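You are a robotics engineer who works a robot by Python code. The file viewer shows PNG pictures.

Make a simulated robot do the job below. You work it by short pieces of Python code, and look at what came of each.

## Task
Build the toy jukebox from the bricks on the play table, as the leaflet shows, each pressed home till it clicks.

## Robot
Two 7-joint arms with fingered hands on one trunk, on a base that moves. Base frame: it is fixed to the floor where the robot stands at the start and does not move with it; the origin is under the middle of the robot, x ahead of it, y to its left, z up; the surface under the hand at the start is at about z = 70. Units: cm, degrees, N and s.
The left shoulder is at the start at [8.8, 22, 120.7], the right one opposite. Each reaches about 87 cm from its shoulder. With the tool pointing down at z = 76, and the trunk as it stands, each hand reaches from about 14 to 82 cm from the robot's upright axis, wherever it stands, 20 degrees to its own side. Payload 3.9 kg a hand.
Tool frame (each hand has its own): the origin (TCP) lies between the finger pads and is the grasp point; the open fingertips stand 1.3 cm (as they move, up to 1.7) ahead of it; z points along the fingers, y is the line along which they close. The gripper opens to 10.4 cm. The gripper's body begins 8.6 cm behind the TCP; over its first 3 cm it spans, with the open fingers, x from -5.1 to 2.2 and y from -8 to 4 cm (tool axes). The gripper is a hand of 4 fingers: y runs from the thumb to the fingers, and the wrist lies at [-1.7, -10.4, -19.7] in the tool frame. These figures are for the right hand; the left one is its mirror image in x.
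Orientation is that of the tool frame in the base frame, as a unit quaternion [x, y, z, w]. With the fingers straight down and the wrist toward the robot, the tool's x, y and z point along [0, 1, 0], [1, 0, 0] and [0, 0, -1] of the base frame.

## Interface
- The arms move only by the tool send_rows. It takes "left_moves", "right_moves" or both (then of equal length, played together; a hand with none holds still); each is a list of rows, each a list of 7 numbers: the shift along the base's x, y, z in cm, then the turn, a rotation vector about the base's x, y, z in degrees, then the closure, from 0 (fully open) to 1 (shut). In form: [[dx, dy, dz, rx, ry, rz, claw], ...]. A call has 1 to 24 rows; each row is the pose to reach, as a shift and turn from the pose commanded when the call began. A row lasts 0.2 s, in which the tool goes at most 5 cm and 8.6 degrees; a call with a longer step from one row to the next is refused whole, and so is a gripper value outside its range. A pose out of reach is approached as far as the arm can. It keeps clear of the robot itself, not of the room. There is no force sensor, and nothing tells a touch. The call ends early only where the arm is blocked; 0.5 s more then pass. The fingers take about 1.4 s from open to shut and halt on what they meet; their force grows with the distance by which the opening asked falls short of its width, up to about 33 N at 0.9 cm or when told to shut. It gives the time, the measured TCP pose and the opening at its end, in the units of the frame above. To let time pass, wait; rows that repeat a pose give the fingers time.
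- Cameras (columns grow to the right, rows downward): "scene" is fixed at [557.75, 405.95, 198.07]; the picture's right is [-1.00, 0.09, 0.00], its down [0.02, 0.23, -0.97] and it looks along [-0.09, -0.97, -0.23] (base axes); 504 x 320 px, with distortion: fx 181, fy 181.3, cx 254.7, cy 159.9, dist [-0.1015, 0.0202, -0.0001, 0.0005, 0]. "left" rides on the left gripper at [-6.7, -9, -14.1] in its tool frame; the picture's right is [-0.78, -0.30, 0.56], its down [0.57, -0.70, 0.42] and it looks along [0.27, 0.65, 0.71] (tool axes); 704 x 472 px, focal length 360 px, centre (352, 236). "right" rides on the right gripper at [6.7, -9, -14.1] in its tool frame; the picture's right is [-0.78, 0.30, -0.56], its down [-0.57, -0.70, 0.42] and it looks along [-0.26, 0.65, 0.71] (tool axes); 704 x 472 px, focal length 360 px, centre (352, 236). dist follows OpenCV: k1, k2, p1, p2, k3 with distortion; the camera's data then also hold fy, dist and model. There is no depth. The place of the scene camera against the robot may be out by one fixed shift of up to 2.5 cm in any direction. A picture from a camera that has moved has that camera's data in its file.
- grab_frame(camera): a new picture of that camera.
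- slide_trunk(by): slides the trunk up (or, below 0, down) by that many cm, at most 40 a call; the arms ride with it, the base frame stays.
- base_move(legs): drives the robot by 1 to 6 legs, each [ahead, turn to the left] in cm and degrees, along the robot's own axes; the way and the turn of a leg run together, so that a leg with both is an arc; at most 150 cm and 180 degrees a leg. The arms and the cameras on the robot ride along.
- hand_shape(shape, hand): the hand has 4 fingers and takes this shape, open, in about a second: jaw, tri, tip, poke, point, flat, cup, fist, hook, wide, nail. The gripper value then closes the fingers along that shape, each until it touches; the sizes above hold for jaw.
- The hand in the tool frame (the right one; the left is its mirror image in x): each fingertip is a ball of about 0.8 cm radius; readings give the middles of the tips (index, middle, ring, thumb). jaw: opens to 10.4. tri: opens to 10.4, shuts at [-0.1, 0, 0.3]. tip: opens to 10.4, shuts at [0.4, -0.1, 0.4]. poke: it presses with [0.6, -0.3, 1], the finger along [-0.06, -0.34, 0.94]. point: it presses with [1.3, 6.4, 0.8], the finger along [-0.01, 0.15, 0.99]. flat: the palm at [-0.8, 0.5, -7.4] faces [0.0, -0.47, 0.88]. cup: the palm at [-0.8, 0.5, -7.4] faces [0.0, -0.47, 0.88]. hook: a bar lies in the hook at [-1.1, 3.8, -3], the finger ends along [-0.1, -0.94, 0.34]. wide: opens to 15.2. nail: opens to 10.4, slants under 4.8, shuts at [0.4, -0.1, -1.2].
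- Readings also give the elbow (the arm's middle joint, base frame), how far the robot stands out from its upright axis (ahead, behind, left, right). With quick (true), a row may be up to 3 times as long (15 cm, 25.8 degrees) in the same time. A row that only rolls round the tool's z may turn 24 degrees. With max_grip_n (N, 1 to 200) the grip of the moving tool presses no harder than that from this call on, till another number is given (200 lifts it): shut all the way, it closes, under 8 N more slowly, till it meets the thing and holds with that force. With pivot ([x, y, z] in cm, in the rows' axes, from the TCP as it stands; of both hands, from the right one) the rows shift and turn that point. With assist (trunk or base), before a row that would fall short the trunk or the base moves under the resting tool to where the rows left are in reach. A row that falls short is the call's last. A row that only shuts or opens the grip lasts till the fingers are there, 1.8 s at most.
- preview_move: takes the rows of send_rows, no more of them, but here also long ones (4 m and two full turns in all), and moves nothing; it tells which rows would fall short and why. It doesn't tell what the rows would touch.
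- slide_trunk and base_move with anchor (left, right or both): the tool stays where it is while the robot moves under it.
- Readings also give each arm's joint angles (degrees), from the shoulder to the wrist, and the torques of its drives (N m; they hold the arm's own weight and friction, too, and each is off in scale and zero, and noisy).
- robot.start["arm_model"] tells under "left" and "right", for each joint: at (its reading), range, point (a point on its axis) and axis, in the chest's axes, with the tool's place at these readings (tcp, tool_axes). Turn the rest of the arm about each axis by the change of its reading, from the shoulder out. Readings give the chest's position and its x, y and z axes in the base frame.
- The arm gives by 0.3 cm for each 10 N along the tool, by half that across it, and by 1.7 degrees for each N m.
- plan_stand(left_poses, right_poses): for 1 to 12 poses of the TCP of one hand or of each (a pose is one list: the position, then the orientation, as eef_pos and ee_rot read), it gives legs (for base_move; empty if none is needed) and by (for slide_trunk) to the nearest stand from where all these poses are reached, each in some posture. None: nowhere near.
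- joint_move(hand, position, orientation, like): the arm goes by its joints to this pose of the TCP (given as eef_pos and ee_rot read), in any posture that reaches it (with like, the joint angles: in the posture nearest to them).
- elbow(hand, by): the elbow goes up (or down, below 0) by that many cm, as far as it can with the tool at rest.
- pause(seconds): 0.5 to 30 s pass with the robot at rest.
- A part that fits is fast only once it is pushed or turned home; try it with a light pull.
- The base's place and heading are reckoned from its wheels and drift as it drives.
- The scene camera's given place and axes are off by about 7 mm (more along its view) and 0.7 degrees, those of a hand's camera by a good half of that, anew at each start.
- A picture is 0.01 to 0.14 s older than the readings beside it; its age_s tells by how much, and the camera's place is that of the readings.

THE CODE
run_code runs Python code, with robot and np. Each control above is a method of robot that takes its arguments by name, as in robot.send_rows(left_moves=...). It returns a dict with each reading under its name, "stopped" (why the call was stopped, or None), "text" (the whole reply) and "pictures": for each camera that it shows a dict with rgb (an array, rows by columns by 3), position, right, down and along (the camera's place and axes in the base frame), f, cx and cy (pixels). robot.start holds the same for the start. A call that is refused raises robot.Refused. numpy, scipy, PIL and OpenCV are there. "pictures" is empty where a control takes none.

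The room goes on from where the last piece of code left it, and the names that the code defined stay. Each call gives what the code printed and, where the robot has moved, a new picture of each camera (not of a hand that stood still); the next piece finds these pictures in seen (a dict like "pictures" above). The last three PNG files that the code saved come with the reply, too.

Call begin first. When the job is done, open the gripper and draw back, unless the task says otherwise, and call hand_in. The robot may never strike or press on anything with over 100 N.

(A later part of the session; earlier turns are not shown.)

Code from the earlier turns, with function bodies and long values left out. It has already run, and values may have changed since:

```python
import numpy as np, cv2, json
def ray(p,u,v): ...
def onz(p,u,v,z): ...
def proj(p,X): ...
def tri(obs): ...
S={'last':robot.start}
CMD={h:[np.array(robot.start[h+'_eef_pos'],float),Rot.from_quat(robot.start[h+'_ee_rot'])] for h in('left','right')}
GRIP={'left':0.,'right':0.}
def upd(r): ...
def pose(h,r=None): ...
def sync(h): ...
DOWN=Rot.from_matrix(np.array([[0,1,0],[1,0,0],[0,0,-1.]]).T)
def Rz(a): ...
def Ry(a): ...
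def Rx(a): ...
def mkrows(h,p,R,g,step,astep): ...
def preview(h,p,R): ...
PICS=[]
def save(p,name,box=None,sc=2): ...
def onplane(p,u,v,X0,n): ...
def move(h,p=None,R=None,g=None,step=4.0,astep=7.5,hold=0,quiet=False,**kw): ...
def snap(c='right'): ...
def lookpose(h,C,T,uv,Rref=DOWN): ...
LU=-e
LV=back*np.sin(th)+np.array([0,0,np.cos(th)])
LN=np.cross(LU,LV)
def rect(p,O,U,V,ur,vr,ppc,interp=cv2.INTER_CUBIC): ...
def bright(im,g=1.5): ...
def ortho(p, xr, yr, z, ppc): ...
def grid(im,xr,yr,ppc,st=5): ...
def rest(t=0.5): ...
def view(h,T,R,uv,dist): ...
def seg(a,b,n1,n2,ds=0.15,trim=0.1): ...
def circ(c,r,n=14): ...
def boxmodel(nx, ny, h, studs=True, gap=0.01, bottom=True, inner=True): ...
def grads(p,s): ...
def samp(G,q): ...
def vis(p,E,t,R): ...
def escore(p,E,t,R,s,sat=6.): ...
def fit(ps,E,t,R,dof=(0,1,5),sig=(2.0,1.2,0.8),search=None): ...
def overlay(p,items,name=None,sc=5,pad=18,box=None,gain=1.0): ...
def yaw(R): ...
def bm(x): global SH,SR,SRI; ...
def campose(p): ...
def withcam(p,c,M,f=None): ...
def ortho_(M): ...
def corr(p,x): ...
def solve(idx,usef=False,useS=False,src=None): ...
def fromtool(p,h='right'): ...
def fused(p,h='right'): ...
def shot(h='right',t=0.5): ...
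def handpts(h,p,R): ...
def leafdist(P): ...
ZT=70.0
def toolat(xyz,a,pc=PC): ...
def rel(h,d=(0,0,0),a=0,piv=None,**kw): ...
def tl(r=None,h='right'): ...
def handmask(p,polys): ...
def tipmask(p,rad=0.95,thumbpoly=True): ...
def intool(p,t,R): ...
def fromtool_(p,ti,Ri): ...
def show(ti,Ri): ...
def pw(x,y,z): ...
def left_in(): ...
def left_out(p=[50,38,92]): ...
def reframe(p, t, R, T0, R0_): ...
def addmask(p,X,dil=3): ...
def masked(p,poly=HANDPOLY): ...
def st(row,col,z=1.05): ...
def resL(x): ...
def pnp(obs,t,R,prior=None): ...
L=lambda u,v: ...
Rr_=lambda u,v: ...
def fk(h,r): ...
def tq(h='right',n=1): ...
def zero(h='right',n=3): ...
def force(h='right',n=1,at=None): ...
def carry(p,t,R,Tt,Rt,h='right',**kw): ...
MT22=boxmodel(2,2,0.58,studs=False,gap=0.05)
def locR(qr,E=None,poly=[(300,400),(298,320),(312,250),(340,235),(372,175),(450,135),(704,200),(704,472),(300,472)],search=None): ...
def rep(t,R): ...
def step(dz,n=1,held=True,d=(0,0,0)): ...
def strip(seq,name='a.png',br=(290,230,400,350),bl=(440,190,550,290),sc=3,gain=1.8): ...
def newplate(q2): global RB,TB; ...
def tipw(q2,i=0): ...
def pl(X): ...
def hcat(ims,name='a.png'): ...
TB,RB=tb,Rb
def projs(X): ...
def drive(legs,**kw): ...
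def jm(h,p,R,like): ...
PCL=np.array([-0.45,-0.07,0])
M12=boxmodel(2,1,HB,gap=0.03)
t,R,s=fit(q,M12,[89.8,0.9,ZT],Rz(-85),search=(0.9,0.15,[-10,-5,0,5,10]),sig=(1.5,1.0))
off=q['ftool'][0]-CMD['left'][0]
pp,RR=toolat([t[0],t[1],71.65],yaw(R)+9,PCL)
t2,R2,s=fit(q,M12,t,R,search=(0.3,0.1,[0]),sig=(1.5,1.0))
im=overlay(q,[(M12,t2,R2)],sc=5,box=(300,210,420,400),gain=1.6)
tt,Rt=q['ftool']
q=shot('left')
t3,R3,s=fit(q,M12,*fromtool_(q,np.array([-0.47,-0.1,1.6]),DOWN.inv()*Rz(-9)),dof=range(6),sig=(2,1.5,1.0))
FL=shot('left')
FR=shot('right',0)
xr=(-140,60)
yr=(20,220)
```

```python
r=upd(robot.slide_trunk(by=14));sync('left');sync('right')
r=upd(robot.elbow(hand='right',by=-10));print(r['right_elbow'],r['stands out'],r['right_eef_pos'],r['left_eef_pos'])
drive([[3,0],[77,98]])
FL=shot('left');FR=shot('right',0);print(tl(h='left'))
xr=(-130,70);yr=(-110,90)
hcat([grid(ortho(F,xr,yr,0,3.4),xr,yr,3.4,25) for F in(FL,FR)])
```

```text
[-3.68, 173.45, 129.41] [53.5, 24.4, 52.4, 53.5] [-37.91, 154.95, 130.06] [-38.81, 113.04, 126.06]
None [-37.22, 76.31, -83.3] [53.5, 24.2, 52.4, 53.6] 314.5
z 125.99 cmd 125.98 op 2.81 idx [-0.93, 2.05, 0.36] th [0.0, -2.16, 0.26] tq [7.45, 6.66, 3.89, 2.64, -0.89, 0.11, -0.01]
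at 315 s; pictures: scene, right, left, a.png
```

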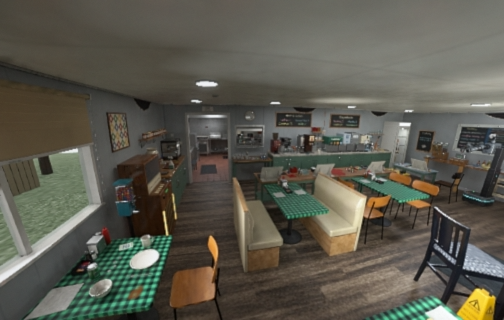

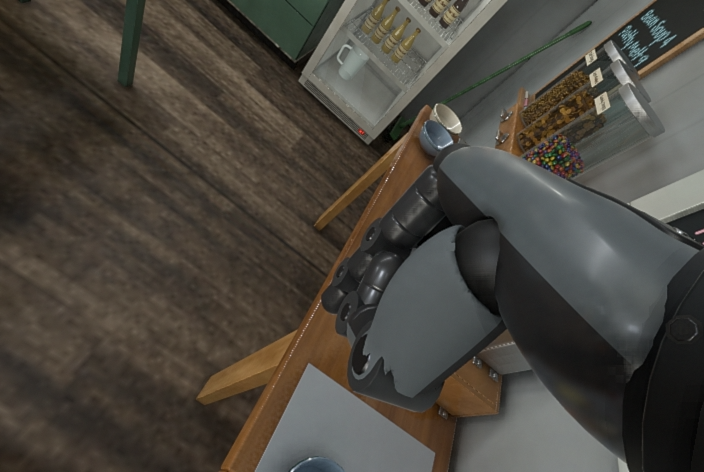

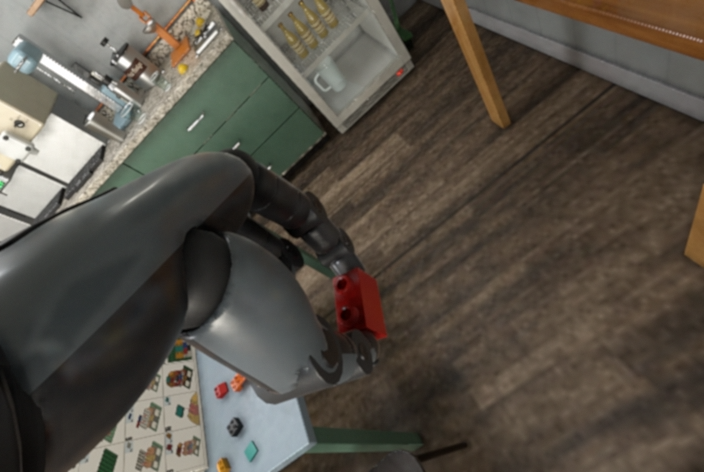

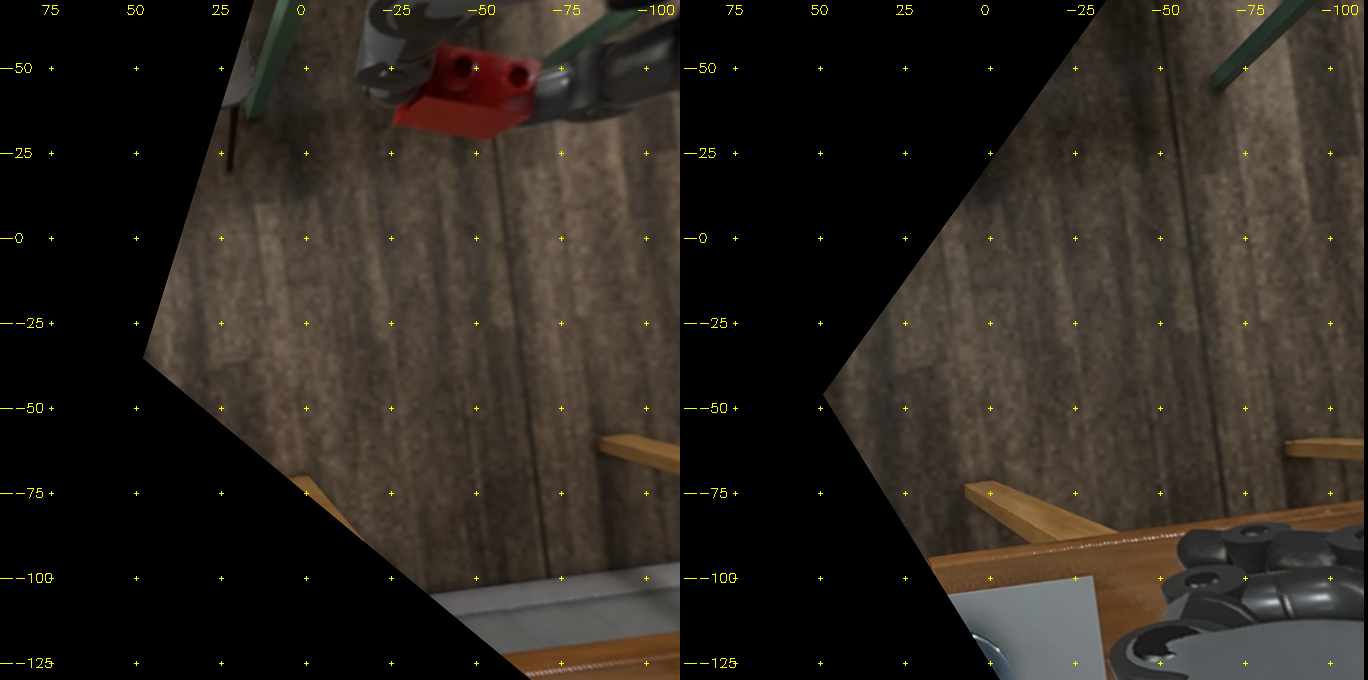

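```python
drive([[77,0],[44,91]])
FL=shot('left');FR=shot('right',0);print(tl(h='left'))
xr=(0,110);yr=(-90,40)
hcat([grid(ortho(F,xr,yr,70,5.5),xr,yr,5.5,10) for F in(FL,FR)])
```

```text
None [3.28, -25.85, 6.1] [53.5, 24.4, 52.5, 53.6] 323.7
z 126.08 cmd 125.97 op 2.81 idx [-0.93, 2.05, 0.36] th [-0.01, -2.12, 0.28] tq [7.45, 6.78, 4.07, 2.39, -0.95, 0.13, -0.06]
at 324 s; pictures: scene, right, left, a.png
```

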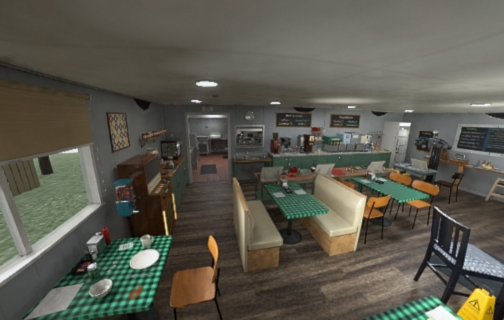

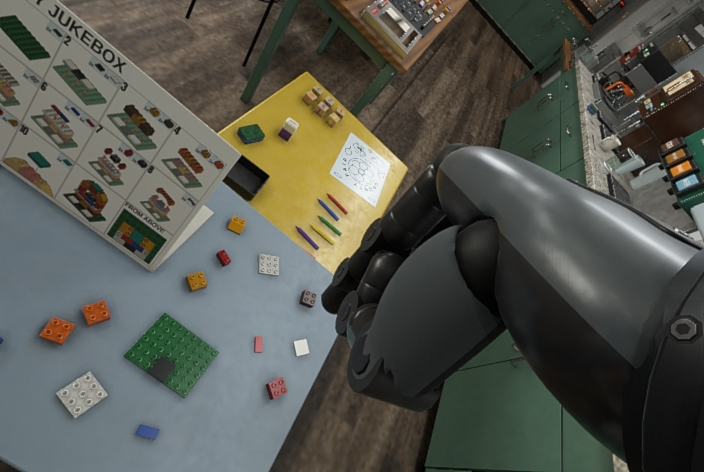

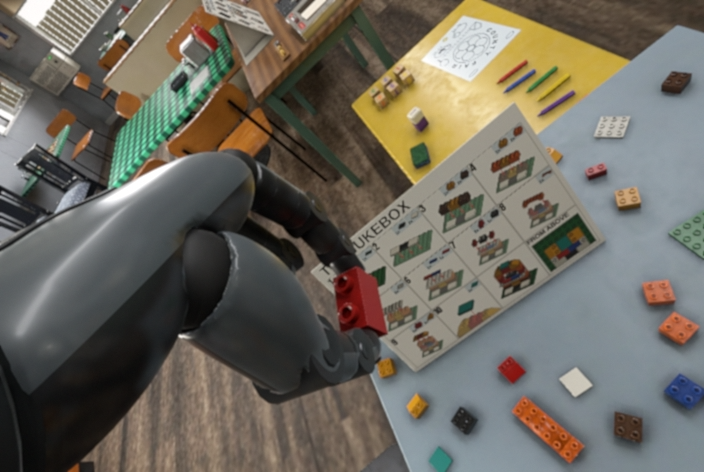

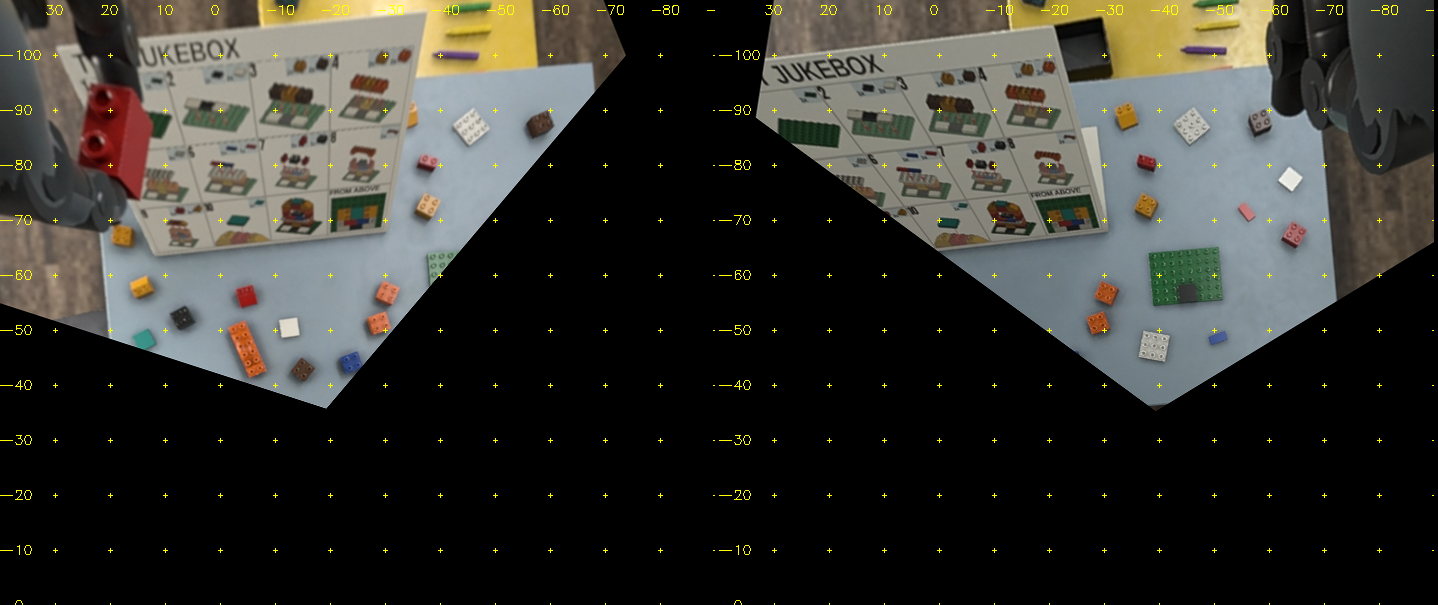

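```python
def oranges(p):
    hsv=cv2.cvtColor(p['rgb'],cv2.COLOR_RGB2HSV);m=((hsv[...,0]>=5)&(hsv[...,0]<=13)&(hsv[...,1]>140)&(hsv[...,2]>80)).astype(np.uint8)
    n,l,stt,c=cv2.connectedComponentsWithStats(cv2.morphologyEx(m,cv2.MORPH_CLOSE,np.ones((5,5),np.uint8)))
    out=[]
    for i in range(1,n):
        if stt[i,4]>150:
            X=onz(p,*c[i],71.3)
            if 30<X[0]<56 and -26<X[1]<-4: out.append(X[:2].round(1).tolist())
    return out
last=None
for p in PICS:
    if 'tool' in p and p['id']<PICS[-14]['id']:
        o=oranges(p)
        if o: print(p['id'],p['tool'][0].round(0),o)
```

```text
2 [42. -0. 92.] [[44.1, -7.6]]
3 [ 42. -22.  92.] [[44.4, -8.9], [48.5, -19.0]]
4 [ 46. -44.  92.] [[48.7, -19.5]]
8 [ 56. -40.  81.] [[49.4, -20.0]]
11 [ 54. -45.  80.] [[49.7, -21.5]]
14 [ 55. -37.  82.] [[45.0, -10.1], [48.6, -19.5]]
15 [ 48. -37.  89.] [[48.7, -19.3]]
27 [ 50. -40.  82.] [[49.4, -20.7]]
28 [ 50. -40.  82.] [[49.5, -20.5]]
29 [ 50. -40.  82.] [[49.5, -20.5]]
30 [ 50. -40.  82.] [[49.5, -20.6]]
31 [ 50. -40.  82.] [[49.5, -20.6]]
32 [ 50. -40.  82.] [[49.5, -20.6]]
34 [38. 20. 92.] [[44.2, -7.8]]
37 [ 55. -17.  78.] [[48.9, -18.8]]
38 [42. -4. 77.] [[48.9, -18.8], [43.3, -17.3]]
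42 [36. 12. 70.] [[50.7, -20.0]]
43 [36. 13. 70.] [[50.4, -19.4]]
44 [36. 13. 70.] [[50.5, -19.7]]
45 [36. 13. 70.] [[50.5, -19.6]]
46 [36. 13. 70.] [[50.6, -19.8]]
49 [ 53. -20.  78.] [[43.7, -17.7], [48.9, -19.0]]
50 [ 50. -34.  73.] [[49.1, -20.0]]
51 [ 50. -34.  71.] [[48.9, -19.7]]
52 [ 53. -20.  78.] [[43.7, -17.7], [48.9, -19.0]]
53 [ 50. -34.  71.] [[48.8, -19.8]]
54 [ 53. -20.  78.] [[43.7, -17.7], [48.8, -18.9]]
55 [ 50. -34.  71.] [[48.8, -19.6]]
56 [ 53. -20.  78.] [[43.7, -17.7], [48.9, -19.0]]
57 [ 50. -34.  71.] [[48.7, -19.8]]
58 [ 53. -20.  78.] [[43.9, -17.8], [49.1, -19.1]]
59 [ 50. -34.  71.] [[48.7, -19.8]]
60 [ 53. -20.  78.] [[43.9, -17.8], [49.0, -19.1]]
61 [ 50. -34.  71.] [[48.8, -19.7]]
62 [ 53. -20.  78.] [[43.9, -17.8], [49.0, -19.1]]
63 [ 50. -34.  71.] [[48.8, -19.7]]
64 [ 53. -20.  78.] [[43.9, -17.8], [49.1, -19.1]]
65 [ 50. -34.  70.] [[48.7, -19.8]]
66 [ 53. -20.  78.] [[43.9, -17.8], [49.1, -19.0]]
67 [ 50. -34.  70.] [[48.7, -19.8]]
68 [ 53. -20.  78.] [[43.8, -17.8], [49.1, -19.1]]
69 [ 50. -37.  74.] [[49.1, -20.9]]
70 [ 53. -20.  78.] [[43.8, -17.7], [48.9, -18.9]]
71 [ 50. -34.  74.] [[48.6, -19.5]]
72 [ 53. -20.  78.] [[43.7, -17.7], [48.9, -18.9]]
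73 [ 53. -20.  78.] [[43.8, -17.7], [48.9, -18.9]]
74 [ 51. -34.  73.] [[48.7, -19.7]]
75 [ 51. -34.  73.] [[48.8, -19.7]]
76 [ 51. -33.  72.] [[48.7, -19.7]]
77 [ 53. -20.  78.] [[43.8, -17.7], [48.9, -18.9]]
78 [ 51. -33.  72.] [[48.7, -19.7]]
79 [ 53. -20.  78.] [[43.7, -17.7], [48.9, -18.9]]
80 [ 51. -33.  72.] [[48.6, -19.6]]
81 [ 53. -20.  78.] [[43.7, -17.6], [49.0, -18.9]]
82 [ 51. -33.  72.] [[48.6, -19.7]]
83 [ 53. -20.  78.] [[43.8, -17.7], [48.9, -18.9]]
84 [ 51. -33.  72.] [[48.5, -19.7]]
85 [ 53. -20.  78.] [[43.7, -17.7], [48.9, -18.9]]
86 [ 51. -33.  72.] [[48.6, -19.6]]
87 [ 53. -20.  78.] [[43.7, -17.6], [49.0, -18.9]]
88 [ 51. -33.  72.] [[48.6, -19.5]]
89 [ 53. -20.  78.] [[43.8, -17.7], [49.0, -19.0]]
90 [ 51. -33.  72.] [[48.9, -19.5]]
91 [ 53. -20.  78.] [[43.8, -17.7], [48.9, -18.9]]
92 [ 51. -33.  74.] [[48.7, -19.6]]
93 [ 53. -20.  78.] [[43.7, -17.6], [48.8, -18.8]]
94 [ 48. -34.  74.] [[48.5, -19.4]]
95 [ 48. -34.  73.] [[48.5, -19.3], [44.9, -19.1]]
96 [ 48. -34.  73.] [[48.6, -19.3], [44.9, -19.1]]
97 [ 53. -20.  78.] [[43.7, -17.6], [48.9, -18.8]]
98 [ 48. -34.  73.] [[48.6, -19.3], [44.9, -19.1]]
99 [ 53. -20.  78.] [[43.7, -17.6], [48.9, -18.9]]
100 [ 48. -34.  73.] [[48.4, -19.3], [44.8, -19.1]]
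101 [ 53. -20.  78.] [[43.7, -17.6], [48.9, -18.9]]
102 [ 48. -34.  73.] [[48.4, -19.4], [44.8, -19.1]]
103 [ 53. -20.  78.] [[43.7, -17.7], [48.8, -18.9]]
104 [ 48. -34.  73.] [[48.5, -19.3], [44.9, -19.1]]
105 [ 53. -20.  78.] [[43.7, -17.6], [48.9, -18.9]]
106 [ 48. -34.  72.] [[48.3, -19.4], [44.7, -19.2]]
107 [ 53. -20.  78.] [[43.7, -17.7], [48.8, -18.9]]
108 [ 48. -34.  72.] [[48.5, -19.3], [44.9, -19.1]]
109 [ 53. -20.  78.] [[43.7, -17.7], [48.8, -18.9]]
110 [ 48. -34.  72.] [[48.4, -19.3], [44.8, -19.1]]
111 [ 53. -20.  78.] [[43.7, -17.6], [48.9, -18.9]]
112 [ 48. -34.  72.] [[48.5, -19.3], [44.9, -19.1]]
113 [ 53. -20.  78.] [[43.7, -17.6], [49.0, -18.9]]
114 [ 48. -34.  72.] [[48.6, -19.3], [44.9, -19.1]]
115 [ 48. -34.  72.] [[48.5, -19.5], [44.9, -19.3]]
116 [ 49. -38.  75.] [[49.2, -20.2]]
117 [ 53. -20.  78.] [[43.7, -17.6], [48.8, -18.8]]
121 [ 37. -57. 104.] [[48.1, -19.4], [42.9, -18.3]]
at 324 s; pictures: none, as the robot has not moved
```

```python
drive([[11,0]])
move('left',[52,2,122],Rz(5)*Ry(10)*DOWN)
move('right',[58,-50,122],Rz(5)*Ry(10)*DOWN)
r=upd(robot.slide_trunk(by=-29));sync('left');sync('right');print(r['chest position'],r['left_joint angles'],r['right_joint angles'],r['left_eef_pos'],r['right_eef_pos'])
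FL=shot('left');FR=shot('right',0)
xr=(30,100);yr=(-75,25)
hcat([grid(ortho(F,xr,yr,71,8),xr,yr,8,10) for F in(FL,FR)])
```

```text
None [13.58, -24.0, 6.1] [53.8, 24.3, 52.4, 53.6] 326.0
left at [ 51.66   1.9  122.19] err [-0.34 -0.1   0.19] rot err [-0.13 -0.18 -0.11] open 2.85 t 327.2
right at [ 57.85 -50.06 122.09] err [-0.15 -0.06  0.09] rot err [ 0.22 -0.17  0.19] open 0.01 t 328.3
[13.59, -24.33, 117.38] [0.7, 12.0, -11.5, 143.9, 6.6, -115.2, 17.5] [-7.0, 38.9, 3.8, 143.9, 35.4, -102.0, 28.5] [51.55, 1.77, 93.21] [57.74, -50.02, 93.15]
at 333 s; pictures: scene, right, left, a.png
```

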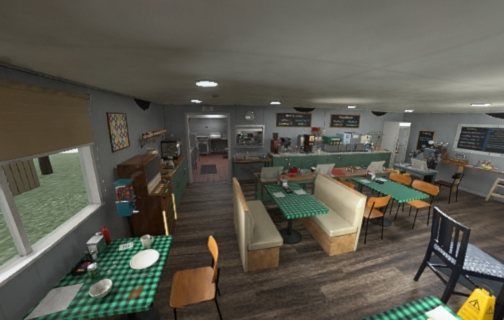

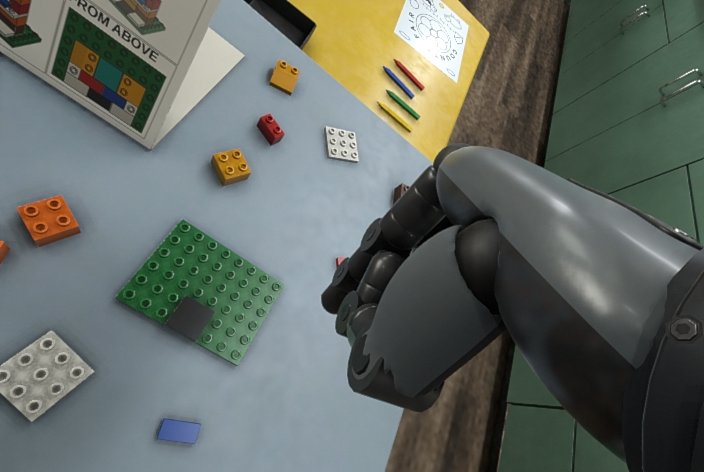

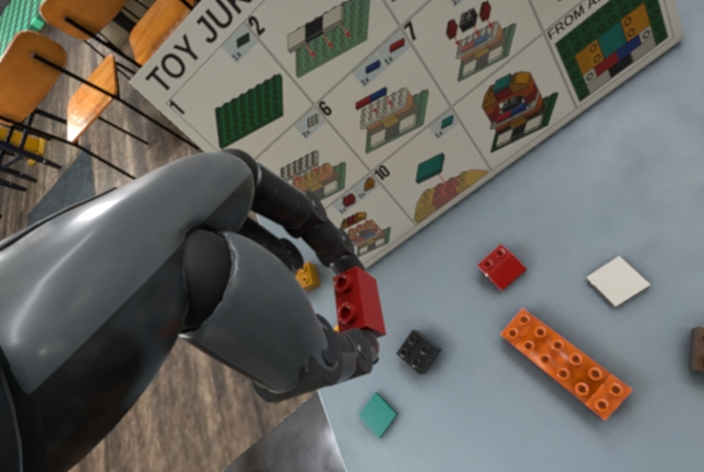

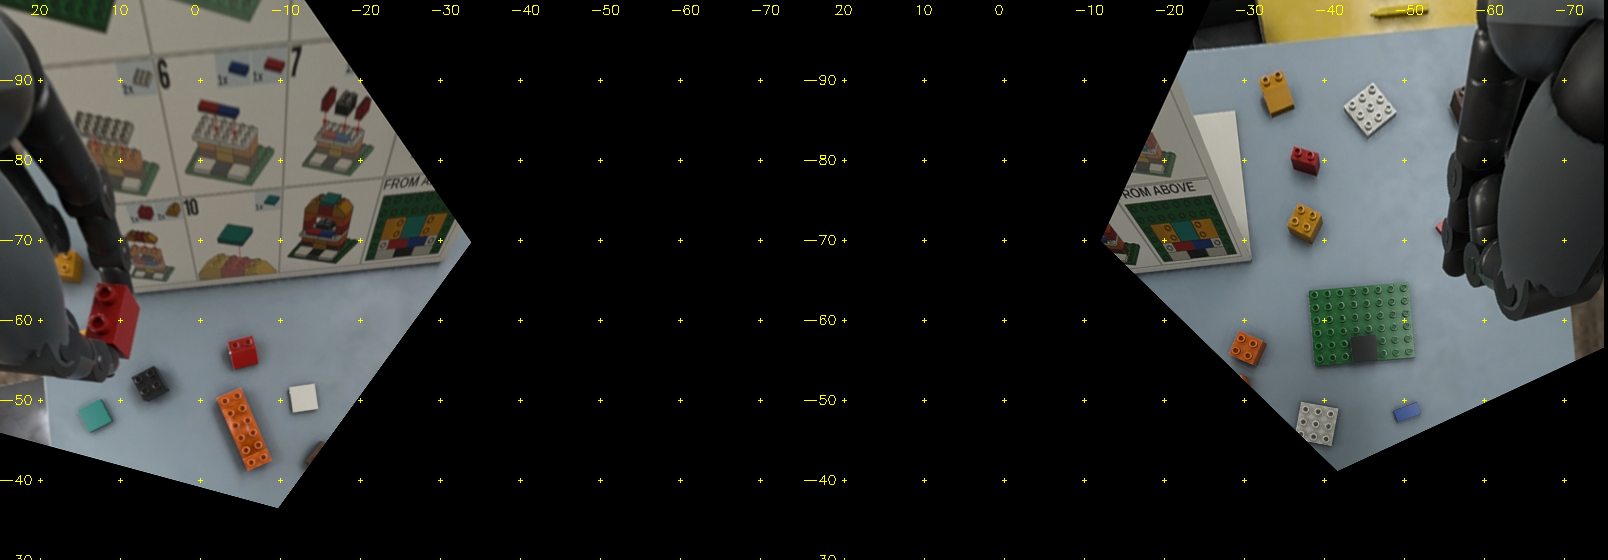

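```python
TB0,RB0=TB.copy(),RB
MB=boxmodel(6,8,0.6,gap=0.02)
tb,Rb,s=fit(FR,MB,[59.4,-44.7,69.97],Rz(4.5),dof=(0,1,5),search=(0.8,0.12,[-1.5,0,1.5]),sig=(1.2,0.8));print(tb,yaw(Rb),s)
TB,RB=tb,Rb
A=RB*RB0.inv()
def conv(x,y): return (A.apply(np.array([x,y,70])-TB0)+TB)
BL=conv(53.9,22.8);LU=A.apply(LU);LV=A.apply(LV);LN=A.apply(LN);print(BL,BL+42*LU,onz(FR,149,149,70))
PIECES={k:conv(*v)[:2] for k,v in dict(whiteA=(41.8,-1.9),whiteB=(70.5,-51.3),brownA=(34.6,-4.8),brownB=(80,-45),yelA=(56.5,28),yelB=(64,-25.5),orA=(43.5,-17.5),orB=(48.6,-19.3),plA=(39.7,-28),plB=(79,-33.3),blueT=(41.6,-39.4),redT=(64.4,-43.7),red12A=(72,-25.3),black=(42.7,17),arch=(37.8,5),slA=(47.5,24),slB=(80.3,-21.5),red22=(60.5,-52.4),teal=(39,24),xslope=(47,6),xblue=(36,-13.5)).items()}
print(PIECES)
pp,RR=toolat([57,-19,78],0,PCL);print(preview('left',pp,RR));H=handpts('left',pp,RR);print(leafdist(H))
```

```text
[ 59.65 -44.66  69.97] 4.26252609006139 1.2515276378379183
[64.21 11.13 70.  ] [ 68.06 -30.69  70.  ] [ 67.93 -30.39  70.  ]
{'whiteA': array([ 50.81, -12.89]), 'whiteB': array([ 76.83, -63.75]), 'brownA': array([ 43.46, -15.4 ]), 'brownB': array([ 86.65, -57.96]), 'yelA': array([67.08, 16.19]), 'yelB': array([ 71.72, -37.64]), 'orA': array([ 51.67, -28.55]), 'orB': array([ 56.67, -30.62]), 'plA': array([ 47.32, -38.84]), 'plB': array([ 86.28, -46.23]), 'blueT': array([ 48.61, -50.32]), 'redT': array([ 71.15, -55.83]), 'red12A': array([ 79.72, -37.86]), 'black': array([52.72,  5.94]), 'arch': array([47.18, -5.78]), 'slA': array([57.88, 12.67]), 'slB': array([ 88.21, -34.51]), 'red22': array([ 66.79, -64.31]), 'teal': array([49.39, 13.13]), 'xslope': array([56.42, -5.27]), 'xblue': array([ 44.4 , -24.16])}
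every row is in reach
left fingertips at the last pose, as now bent (base frame): [[59.1, -19.4, 77.5], [56.9, -17.4, 83.6], [56.6, -15.5, 84.3], [55.1, -18.4, 77.6]]
9.165694705391147
at 333 s; pictures: scene
```

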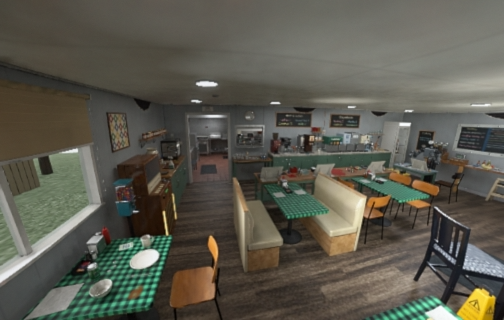

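```python
def setdown(h,xy,a,zb,pc,gopen=0.5):
    pp,RR=toolat([xy[0],xy[1],ZT+zb+4],a,pc)
    move(h,pp,RR,step=3,quiet=True)
    rest(0.5);off=pose(h)[0]-CMD[h][0]
    move(h,pp-off+[0,0,-3.5],RR,step=1.2,quiet=True);zero(h,2)
    for k in range(8):
        rel(h,[0,0,-0.13],quiet=True,hold=1);F=force(h);print(round(pose(h)[0][2],2),F.round(1),end=' | ')
        if F[2]>2.0: break
    print()
    move(h,g=gopen,hold=3,quiet=True)
    rel(h,[0,0,5],step=1.5,quiet=True)
setdown('left',(57.5,-19.5),0,1.7,PCL)
q=shot('left');t,R,s=fit(q,M12,[57.6,-19.5,ZT],Rz(-11),search=(0.6,0.15,[-5,0,5]),sig=(1.5,1.0));print(t,yaw(R),s)
PIECES['red12B']=t[:2]
```

```text
72.07 [-1.1 -0.6  1.4] | 71.83 [-1.2 -0.3  0.8] | 71.84 [-0.6 -0.4  0.9] | 71.62 [-0.6 -0.1  0.1] | 71.44 [-0.2 -0.5  1. ] | 71.41 [-0.1 -0.3  3.8] | 
[ 57.63 -19.39  70.  ] -11.993236058213864 1.6389753181275788
at 345 s; pictures: scene, left
```

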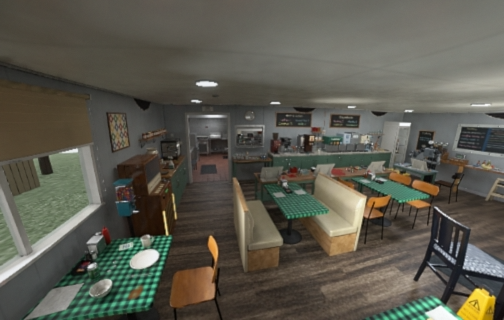

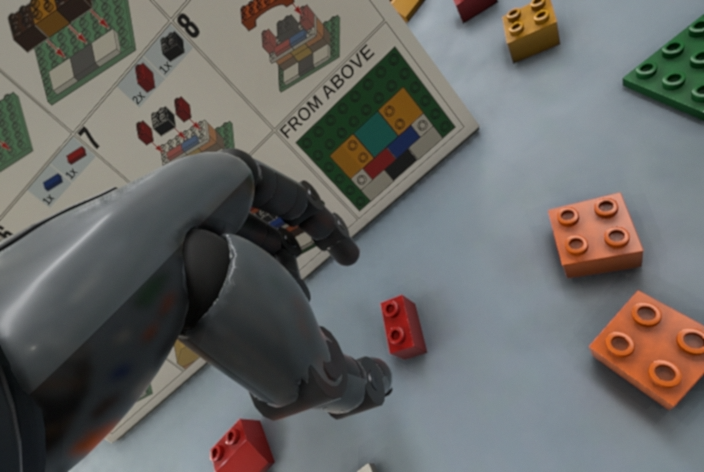

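```python
move('left',[54,-5,88],Rz(-20)*DOWN,quiet=True)
r=upd(robot.hand_shape(shape='fist',hand='left'));GRIP['left']=0
def shape(sh,g=None):
    r=upd(robot.hand_shape(shape=sh,hand='right'));GRIP['right']=0
    if g: r=move('right',g=g,hold=3,quiet=True,max_grip_n=200)
    print(sh,r['right_fingertips'],r['right_opening'])
shape('nail',0.55)
def near(a,ref,m=90): return a+m*np.round((ref-a)/m)
def hover(name,E,aref,z=76.5,m=90,rng=1.0,skew=-8,angs=None,gain=1.4):
    xy=PIECES[name];R0_=Rz(aref)*DOWN
    pp,RR=toolat([xy[0],xy[1],z],aref);pp=pp-R0_.apply([1.0,0,0])
    txt=preview('right',pp,RR)
    if 'every row' not in txt: print(txt);return
    if CMD['right'][0][2]<z+2: rel('right',[0,0,z+2-CMD['right'][0][2]],quiet=True)
    move('right',pp+[0,0,2],RR,quiet=True);move('right',pp,RR,quiet=True)
    q=shot();q['mask']=handmask(q,[[(308,440),(308,345),(345,325),(347,230),(375,170),(450,135),(704,200),(704,472),(300,472)]])
    t,R,s=fit(q,E,[xy[0],xy[1],ZT],Rz(aref-skew),search=(rng,0.16,angs or list(range(-12,13,4))));print(name,t,round(yaw(R),1),round(s,2),S['last']['right_joint angles'])
    overlay(q,[(E,t,R)],'a.png',sc=5,gain=gain)
    return t,R
TW=hover('whiteB',MT22,-48)
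```

```text
nail [[1.04, 2.91, -1.23], [-1.1, -0.23, -4.47], [-2.99, -0.72, -5.37], [0.1, -3.17, -1.26]] 4.67
whiteB [ 77.04 -63.38  70.  ] -38.0 1.82 [10.9, 30.6, -6.2, 85.5, -1.5, -75.7, 63.6]
at 354 s; pictures: scene, right, left, a.png
```

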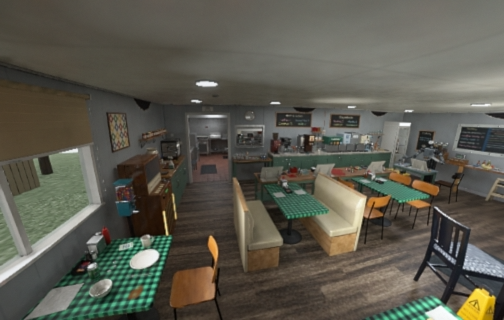

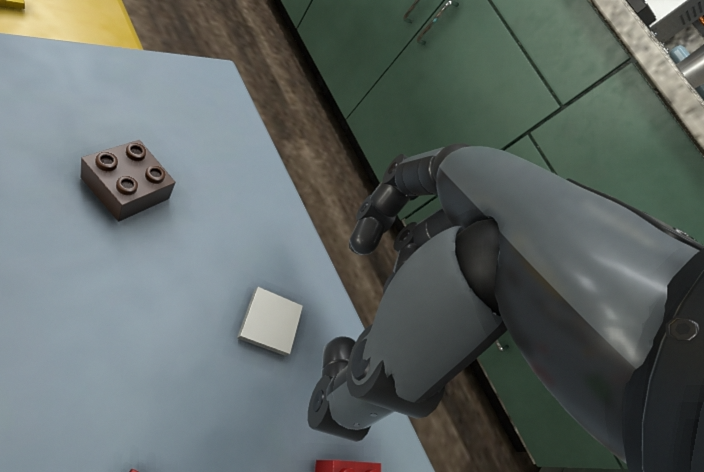

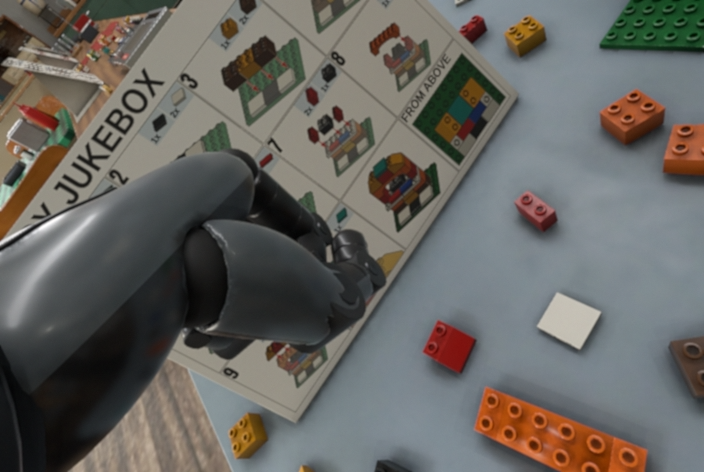

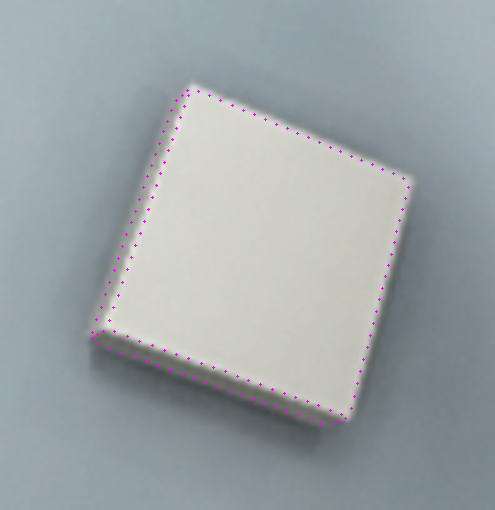

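```python
MT22=boxmodel(2,2,0.6,studs=False,gap=0.03)
def ftool(n=1):
    return shot(t=0)['ftool']
def goto_meas(p,R,tol=0.07,it=3,mask=(1,1,1),**kw):
    # bring the measured tool pose to p
    for k in range(it):
        tt,Rt=ftool();d=(np.array(p)-tt)*mask
        if k and np.abs(d).max()<tol: break
        move('right',CMD['right'][0]+d,R,quiet=True,hold=1,**kw)
def touch(dz=-0.12,thr=2.0,n=10):
    zero('right',2)
    for k in range(n):
        rel('right',[0,0,dz],quiet=True,hold=1);F=force();z=pose('right')[0][2];print('%.2f:%.1f'%(z,F[2]),end=' ')
        if F[2]>thr: break
    print();return ftool()[0][2]
def close(N,wait=6):
    move('right',g=1.0,max_grip_n=N,quiet=True);last=S['last']['right_opening']
    for k in range(wait):
        r=rest(0.6);o=r['right_opening']
        if abs(o-last)<0.06: break
        last=o
    print('closed',o,r['right_fingertips'][0],r['right_fingertips'][3])
def pickflat(E,t,R,skew=-9,pc=np.array([0.48,-0.13,0]),up=0.2,N=6,gpre=0.62):
    pp,RR=toolat([t[0],t[1],70.9],yaw(R)+skew,pc)
    off=ftool()[0]-CMD['right'][0]
    move('right',pp-off+[0,0,2.5],RR,quiet=True,step=2);move('right',pp-off,RR,quiet=True,step=1.3)
    q=shot();tipmask(q);t,R,s=fit(q,E,t,R,search=(0.4,0.1,[0]),sig=(1.2,0.8));print('in tool',show(*intool(q,t,R)),round(s,2))
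    pp,RR=toolat([t[0],t[1],70.1],yaw(R)+skew,pc)
    move('right',CMD['right'][0]+pp-q['ftool'][0],RR,quiet=True,hold=1)
    zt=touch();print('touch z',zt)
    rel('right',[0,0,zt+up-CMD['right'][0][2]-off[2]*1],quiet=True,hold=1)
    goto_meas([0,0,zt+up],RR,mask=(0,0,1),tol=0.06)
    if gpre: move('right',g=gpre,quiet=True,hold=2)
    q0=shot(t=0);tipmask(q0);t,R,s=fit(q0,E,t,R,sig=(1.2,0.8));print('before',show(*intool(q0,t,R)),round(s,2),q0['ftool'][0])
    close(N)
    q1=shot(t=0);tipmask(q1);t1,R1,s=fit(q1,E,t,R,search=(0.3,0.1,[-3,0,3]),sig=(1.2,0.8));print('gripped',show(*intool(q1,t1,R1)),round(s,2))
    rel('right',[0,0,3.2],step=0.8,quiet=True)
    q2=shot();tipmask(q2);ti,Ri=intool(q1,t1,R1);t2,R2,s=fit(q2,E,*fromtool_(q2,ti,Ri),dof=(0,1,5),sig=(1.2,0.8));print('lifted',show(*intool(q2,t2,R2)),round(s,2),tl())
    hcat([overlay(q,[(E,a,b)],sc=4.5,box=(285,230,400,365),gain=1.4) for q,a,b in((q0,t,R),(q1,t1,R1),(q2,t2,R2))])
    return intool(q2,t2,R2)
HELD=pickflat(MT22,*TW)
```

```text
in tool pos [ 0.49 -0.18  0.86] rot(hand axes fwd,left,up) [ 0.32 -0.08  9.01] 1.81
70.09:0.0 69.92:0.6 69.77:0.0 69.67:0.8 69.66:2.1 
touch z 69.62576471919024
before pos [ 0.49 -0.04 -0.11] rot(hand axes fwd,left,up) [ 0.36 -0.02  9.17] 1.76 [ 76.72 -63.81  69.9 ]
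closed 2.39 [0.89, 1.86, -1.1] [0.08, -2.26, -1.21]
gripped pos [ 0.47 -0.26 -0.02] rot(hand axes fwd,left,up) [0.29 0.02 9.75] 1.65
lifted pos [ 0.48 -0.25 -0.02] rot(hand axes fwd,left,up) [0.29 0.02 9.67] 1.68 z 73.28 cmd 73.22 op 2.38 idx [0.94, 1.83, -1.01] th [0.09, -2.28, -1.34] tq [11.62, 8.07, 4.76, 6.75, -1.35, 0.31, -0.02]
at 368 s; pictures: scene, right, a.png
```

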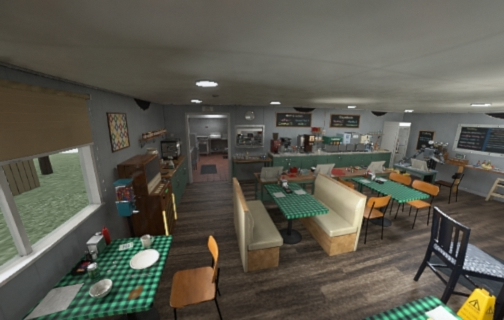

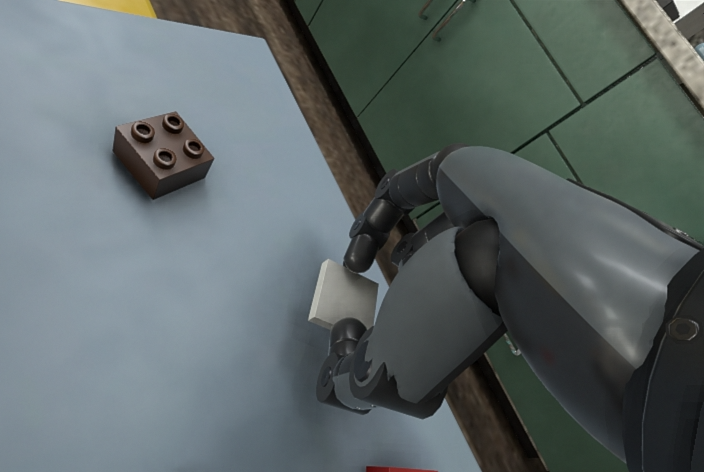

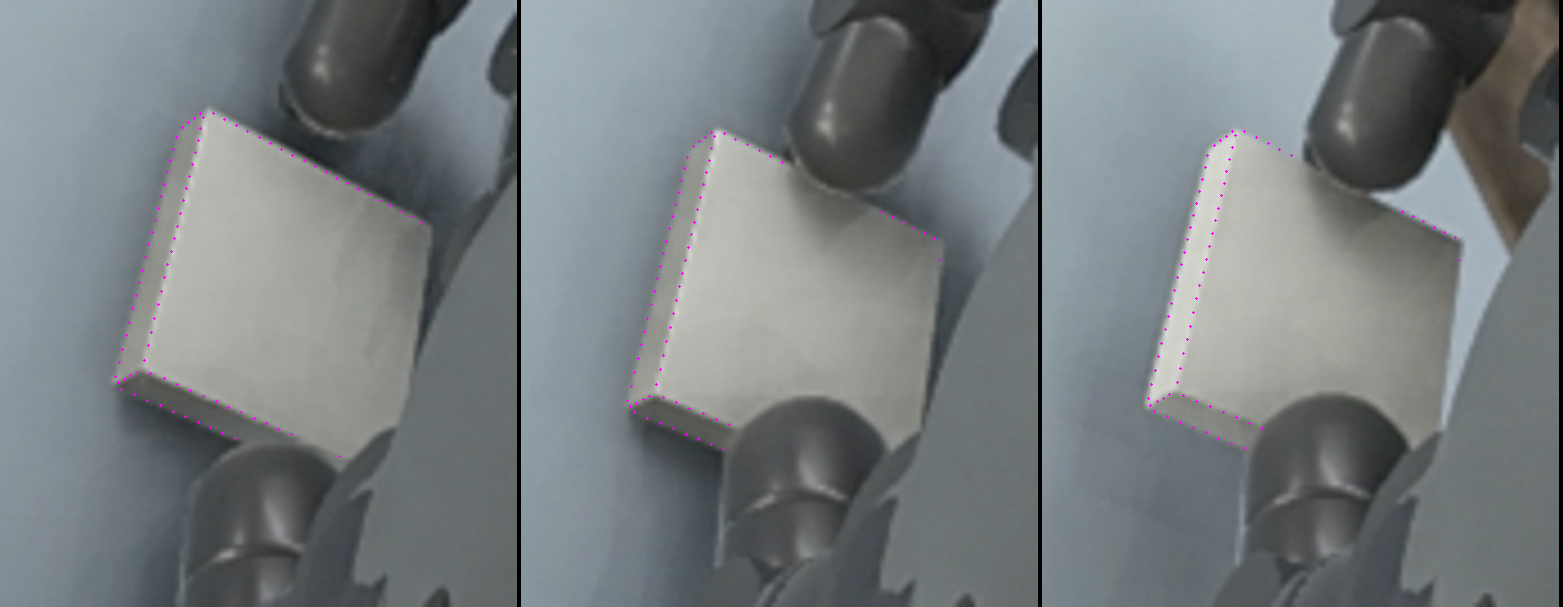

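```python
BUILT=[dict(n='base',E=MB,t=np.zeros(3),R=Rz(0),size=(9.6,12.8,0.6)),dict(n='blackT',E=MT22,t=np.array([-3.2,0,0.6]),R=Rz(0),size=(3.2,3.2,0.6))]
def xformE(E,t,R):
    return np.hstack([R.apply(E[:,:3])+t,R.apply(E[:,3:6]),R.apply(E[:,6:9]),R.apply(E[:,9:12])])
def occluded(X,c,items):
    occ=np.zeros(len(X),bool)
    for b in items:
        for (o,sz) in b.get('boxes',[((0,0,0),b['size'])]):
            Xi=b['R'].inv().apply(X-b['t'])-o;ci=b['R'].inv().apply(c-b['t'])-o;d=ci-Xi
            lo=np.array([-sz[0]/2,-sz[1]/2,0])+0.07;hi=np.array([sz[0]/2,sz[1]/2,sz[2]])-0.07
            with np.errstate(divide='ignore',invalid='ignore'):
                a=(lo-Xi)/d;bb=(hi-Xi)/d
            t0=np.minimum(a,bb).max(1);t1=np.maximum(a,bb).min(1)
            occ|=(t1>np.maximum(t0,0))&(t0<1)
    return occ
def structE(p,items=None):
    items=items or BUILT
    E=np.vstack([xformE(b['E'],b['t'],b['R']) for b in items]);c=pl(p['position'])
    return E[~occluded(E[:,:3],c,items)]
NAILPOLY=[(314,440),(314,350),(340,310),(340,235),(372,172),(450,135),(704,200),(704,472),(300,472)]
def boxpts(sz,t,R,top=0.45):
    return R.apply([[x*sz[0]/2,y*sz[1]/2,z] for x in(-1,1) for y in(-1,1) for z in(0,sz[2]+top)])+t
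def locate(q,poly=NAILPOLY,held=None,rng=0.3,update=True,angs=(0,),quiet=False):
    global TB,RB
    qm=masked(q,poly)
    if held is not None: qm=addmask(qm,boxpts(held[2],*fromtool_(q,*held[:2]),top=held[3]),3)
    E=structE(q)
    tb,Rb,s=fit(qm,E,TB,RB,dof=(0,1,2,5),search=(rng,0.1,list(angs)),sig=(1.2,0.8))
    if not quiet: print('  plate d',tb-TB,round(yaw(Rb*RB.inv()),2),'score',round(s,2),end=' ')
    if update: TB,RB=np.array([tb[0],tb[1],TB[2]]),Rb
    q2=reframe(q,tb,Rb,TB,RB);q2['E']=E;q2['score']=s;q2['mask']=qm['mask'];return q2
def err(q2,tgt,a=0):
    t,R=fromtool_(q2,*HELD[:2]);return pl(t)-tgt,((RB*Rz(a)).inv()*R).as_rotvec(degrees=True),t,R
def approach(E,tgt,a,sz,top,poly=NAILPOLY,h1=2.5,zsafe=None,rng=0.8):
    global HELD
    tgt=np.array(tgt,float);held=(*HELD[:2],sz,top)
    Rt=RB*Rz(a)*HELD[1].inv();pt=pw(*tgt)+[0,0,0.45+h1]-Rt.apply(HELD[0])
    zs=max(zsafe or 0,pt[2]+2,78)
    txt=preview('right',pt,Rt)
    if 'every row' not in txt: print(txt)
    if CMD['right'][0][2]<zs: rel('right',[0,0,zs-CMD['right'][0][2]],step=2.5,quiet=True)
    move('right',[pt[0],pt[1],max(zs,CMD['right'][0][2])],Rt,step=3,quiet=True);move('right',pt,Rt,step=2,quiet=True)
    q2=locate(shot(),poly,held,rng=rng,angs=(-1.5,0,1.5));e,ea,t,R=err(q2,tgt,a);print('err',e,ea,S['last']['right_joint angles'])
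    if q2['score']<1.3: overlay(q2,[(q2['E'],TB,RB)],'a.png',sc=3,gain=1.5);return q2
    carry(q2,t,R,pw(*tgt)+[0,0,0.45+0.6],RB*Rz(a),step=1,quiet=True)
    for k in range(3):
        q2=locate(shot(),poly,held);e,ea,t,R=err(q2,tgt,a);print('err',e,ea)
        if np.abs(e[:2]).max()<0.05 and abs(ea[2])<0.7: break
        carry(q2,t,R,pw(*tgt)+[0,0,0.45+0.45],RB*Rz(a),step=1,quiet=True)
    qq=q2.copy();qq['mask']=None
    hcat([overlay(qq,[(E,t,R),(q2['E'],TB,RB)],sc=4,box=(200,190,420,390),gain=1.5)])
    return q2
SZT=(3.2,3.2,0.6)
q2=approach(MT22,(-3.2,-3.2,0.6),0,SZT,0)
```

```text
plate d [-0.08  0.08  0.05] 0.62 score 1.79 err [0.13 0.02 2.76] [-0.4   0.09 -0.89] [-25.6, 33.5, -19.8, 125.2, -4.9, -60.2, 44.9]
  plate d [0.03 0.02 0.01] -0.02 score 1.88 err [-0.12  0.05  1.06] [ 0.07 -0.01 -0.08]
  plate d [-0.02 -0.01 -0.03] 0.06 score 1.86 err [-0.   -0.08  0.9 ] [ 0.09  0.04 -0.12]
  plate d [ 0.07  0.01 -0.07] -0.03 score 1.88 err [-0.01 -0.09  0.89] [0.08 0.04 0.39]
at 376 s; pictures: scene, right, a.png
```

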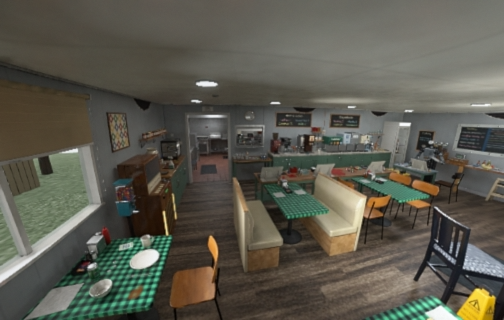

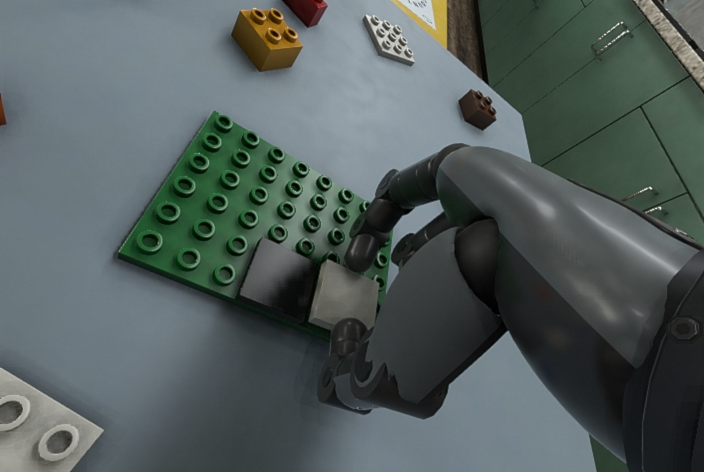

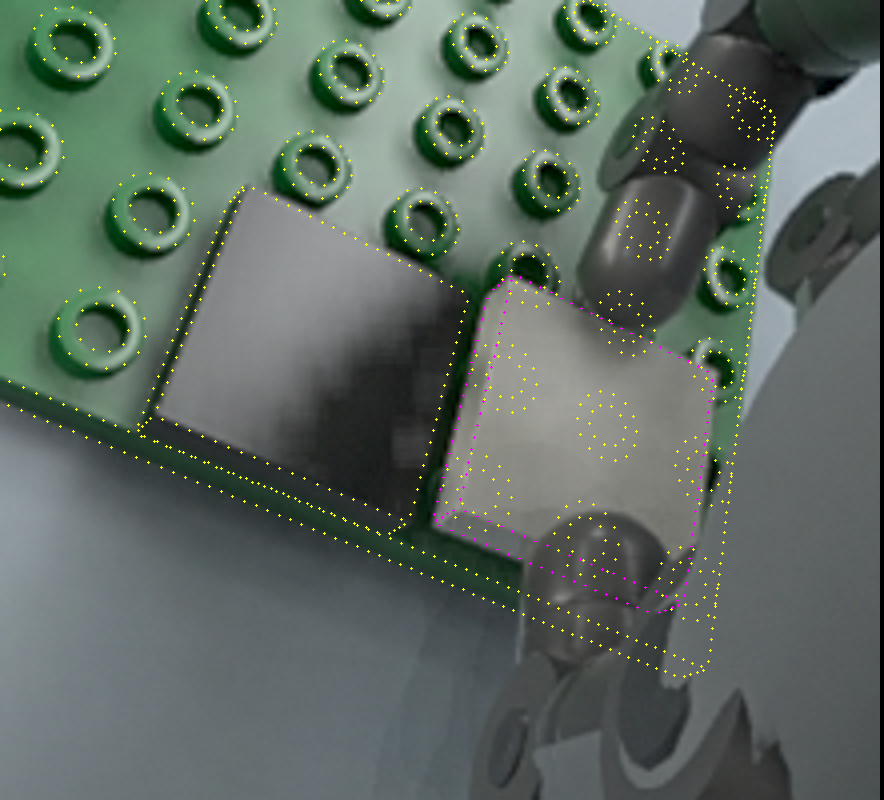

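```python
def insert(E,tgt,a,sz,top,bias=(0,0),Fmax=7,poly=NAILPOLY,n=14,zstop=0.12,dz=0.15):
    tgt=np.array(tgt,float);held=(*HELD[:2],sz,top);seq=[]
    zero('right',2);q2=locate(shot(t=0),poly,held,rng=0.2,quiet=True);F=np.zeros(3)
    for k in range(n):
        e,ea,t,R=err(q2,tgt,a)
        d=np.zeros(3)
        if F[2]<2.5 and e[2]>0.42: d[:2]=-(e[:2]-bias)*0.7
        d[2]=-dz
        rel('right',RB.apply(d),quiet=True,hold=1);F=force();q2=locate(shot(t=0),poly,held,rng=0.2,quiet=True);seq.append(q2)
        e,ea,t,R=err(q2,tgt,a);print('e',e,'yaw %.1f'%ea[2],'F',F.round(1),'op',S['last']['right_opening'],'sc %.2f'%q2['score'])
        if F[2]>Fmax or e[2]<zstop: break
    ims=[]
    for q in (seq[0],seq[len(seq)//2],seq[-1]):
        qq=q.copy();qq['mask']=None;ims.append(overlay(qq,[(E,*fromtool_(q,*HELD[:2]))],sc=4,box=(270,225,400,365),gain=1.5))
    hcat(ims);return q2,F
q2,F=insert(MT22,(-3.2,-3.2,0.6),0,SZT,0,bias=(0,-0.03))
```

```text
e [0.03 0.01 0.89] yaw -0.0 F [ 0.1 -0.1 -0.4] op 2.35 sc 1.87
e [ 0.04 -0.    0.73] yaw -0.0 F [-0.5 -0.2  0.3] op 2.35 sc 1.88
e [-0.09 -0.11  0.54] yaw -0.1 F [ 0.  -0.8  0.8] op 2.38 sc 1.92
e [-0.07 -0.09  0.48] yaw -0.1 F [-0.8 -0.6  2.9] op 2.37 sc 1.91
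e [-0.06 -0.08  0.46] yaw -0.0 F [-1.  -1.   5.1] op 2.4 sc 1.92
e [-0.07 -0.08  0.42] yaw -0.1 F [-1.1 -1.3  7.8] op 2.5 sc 1.91
at 380 s; pictures: scene, right, a.png
```

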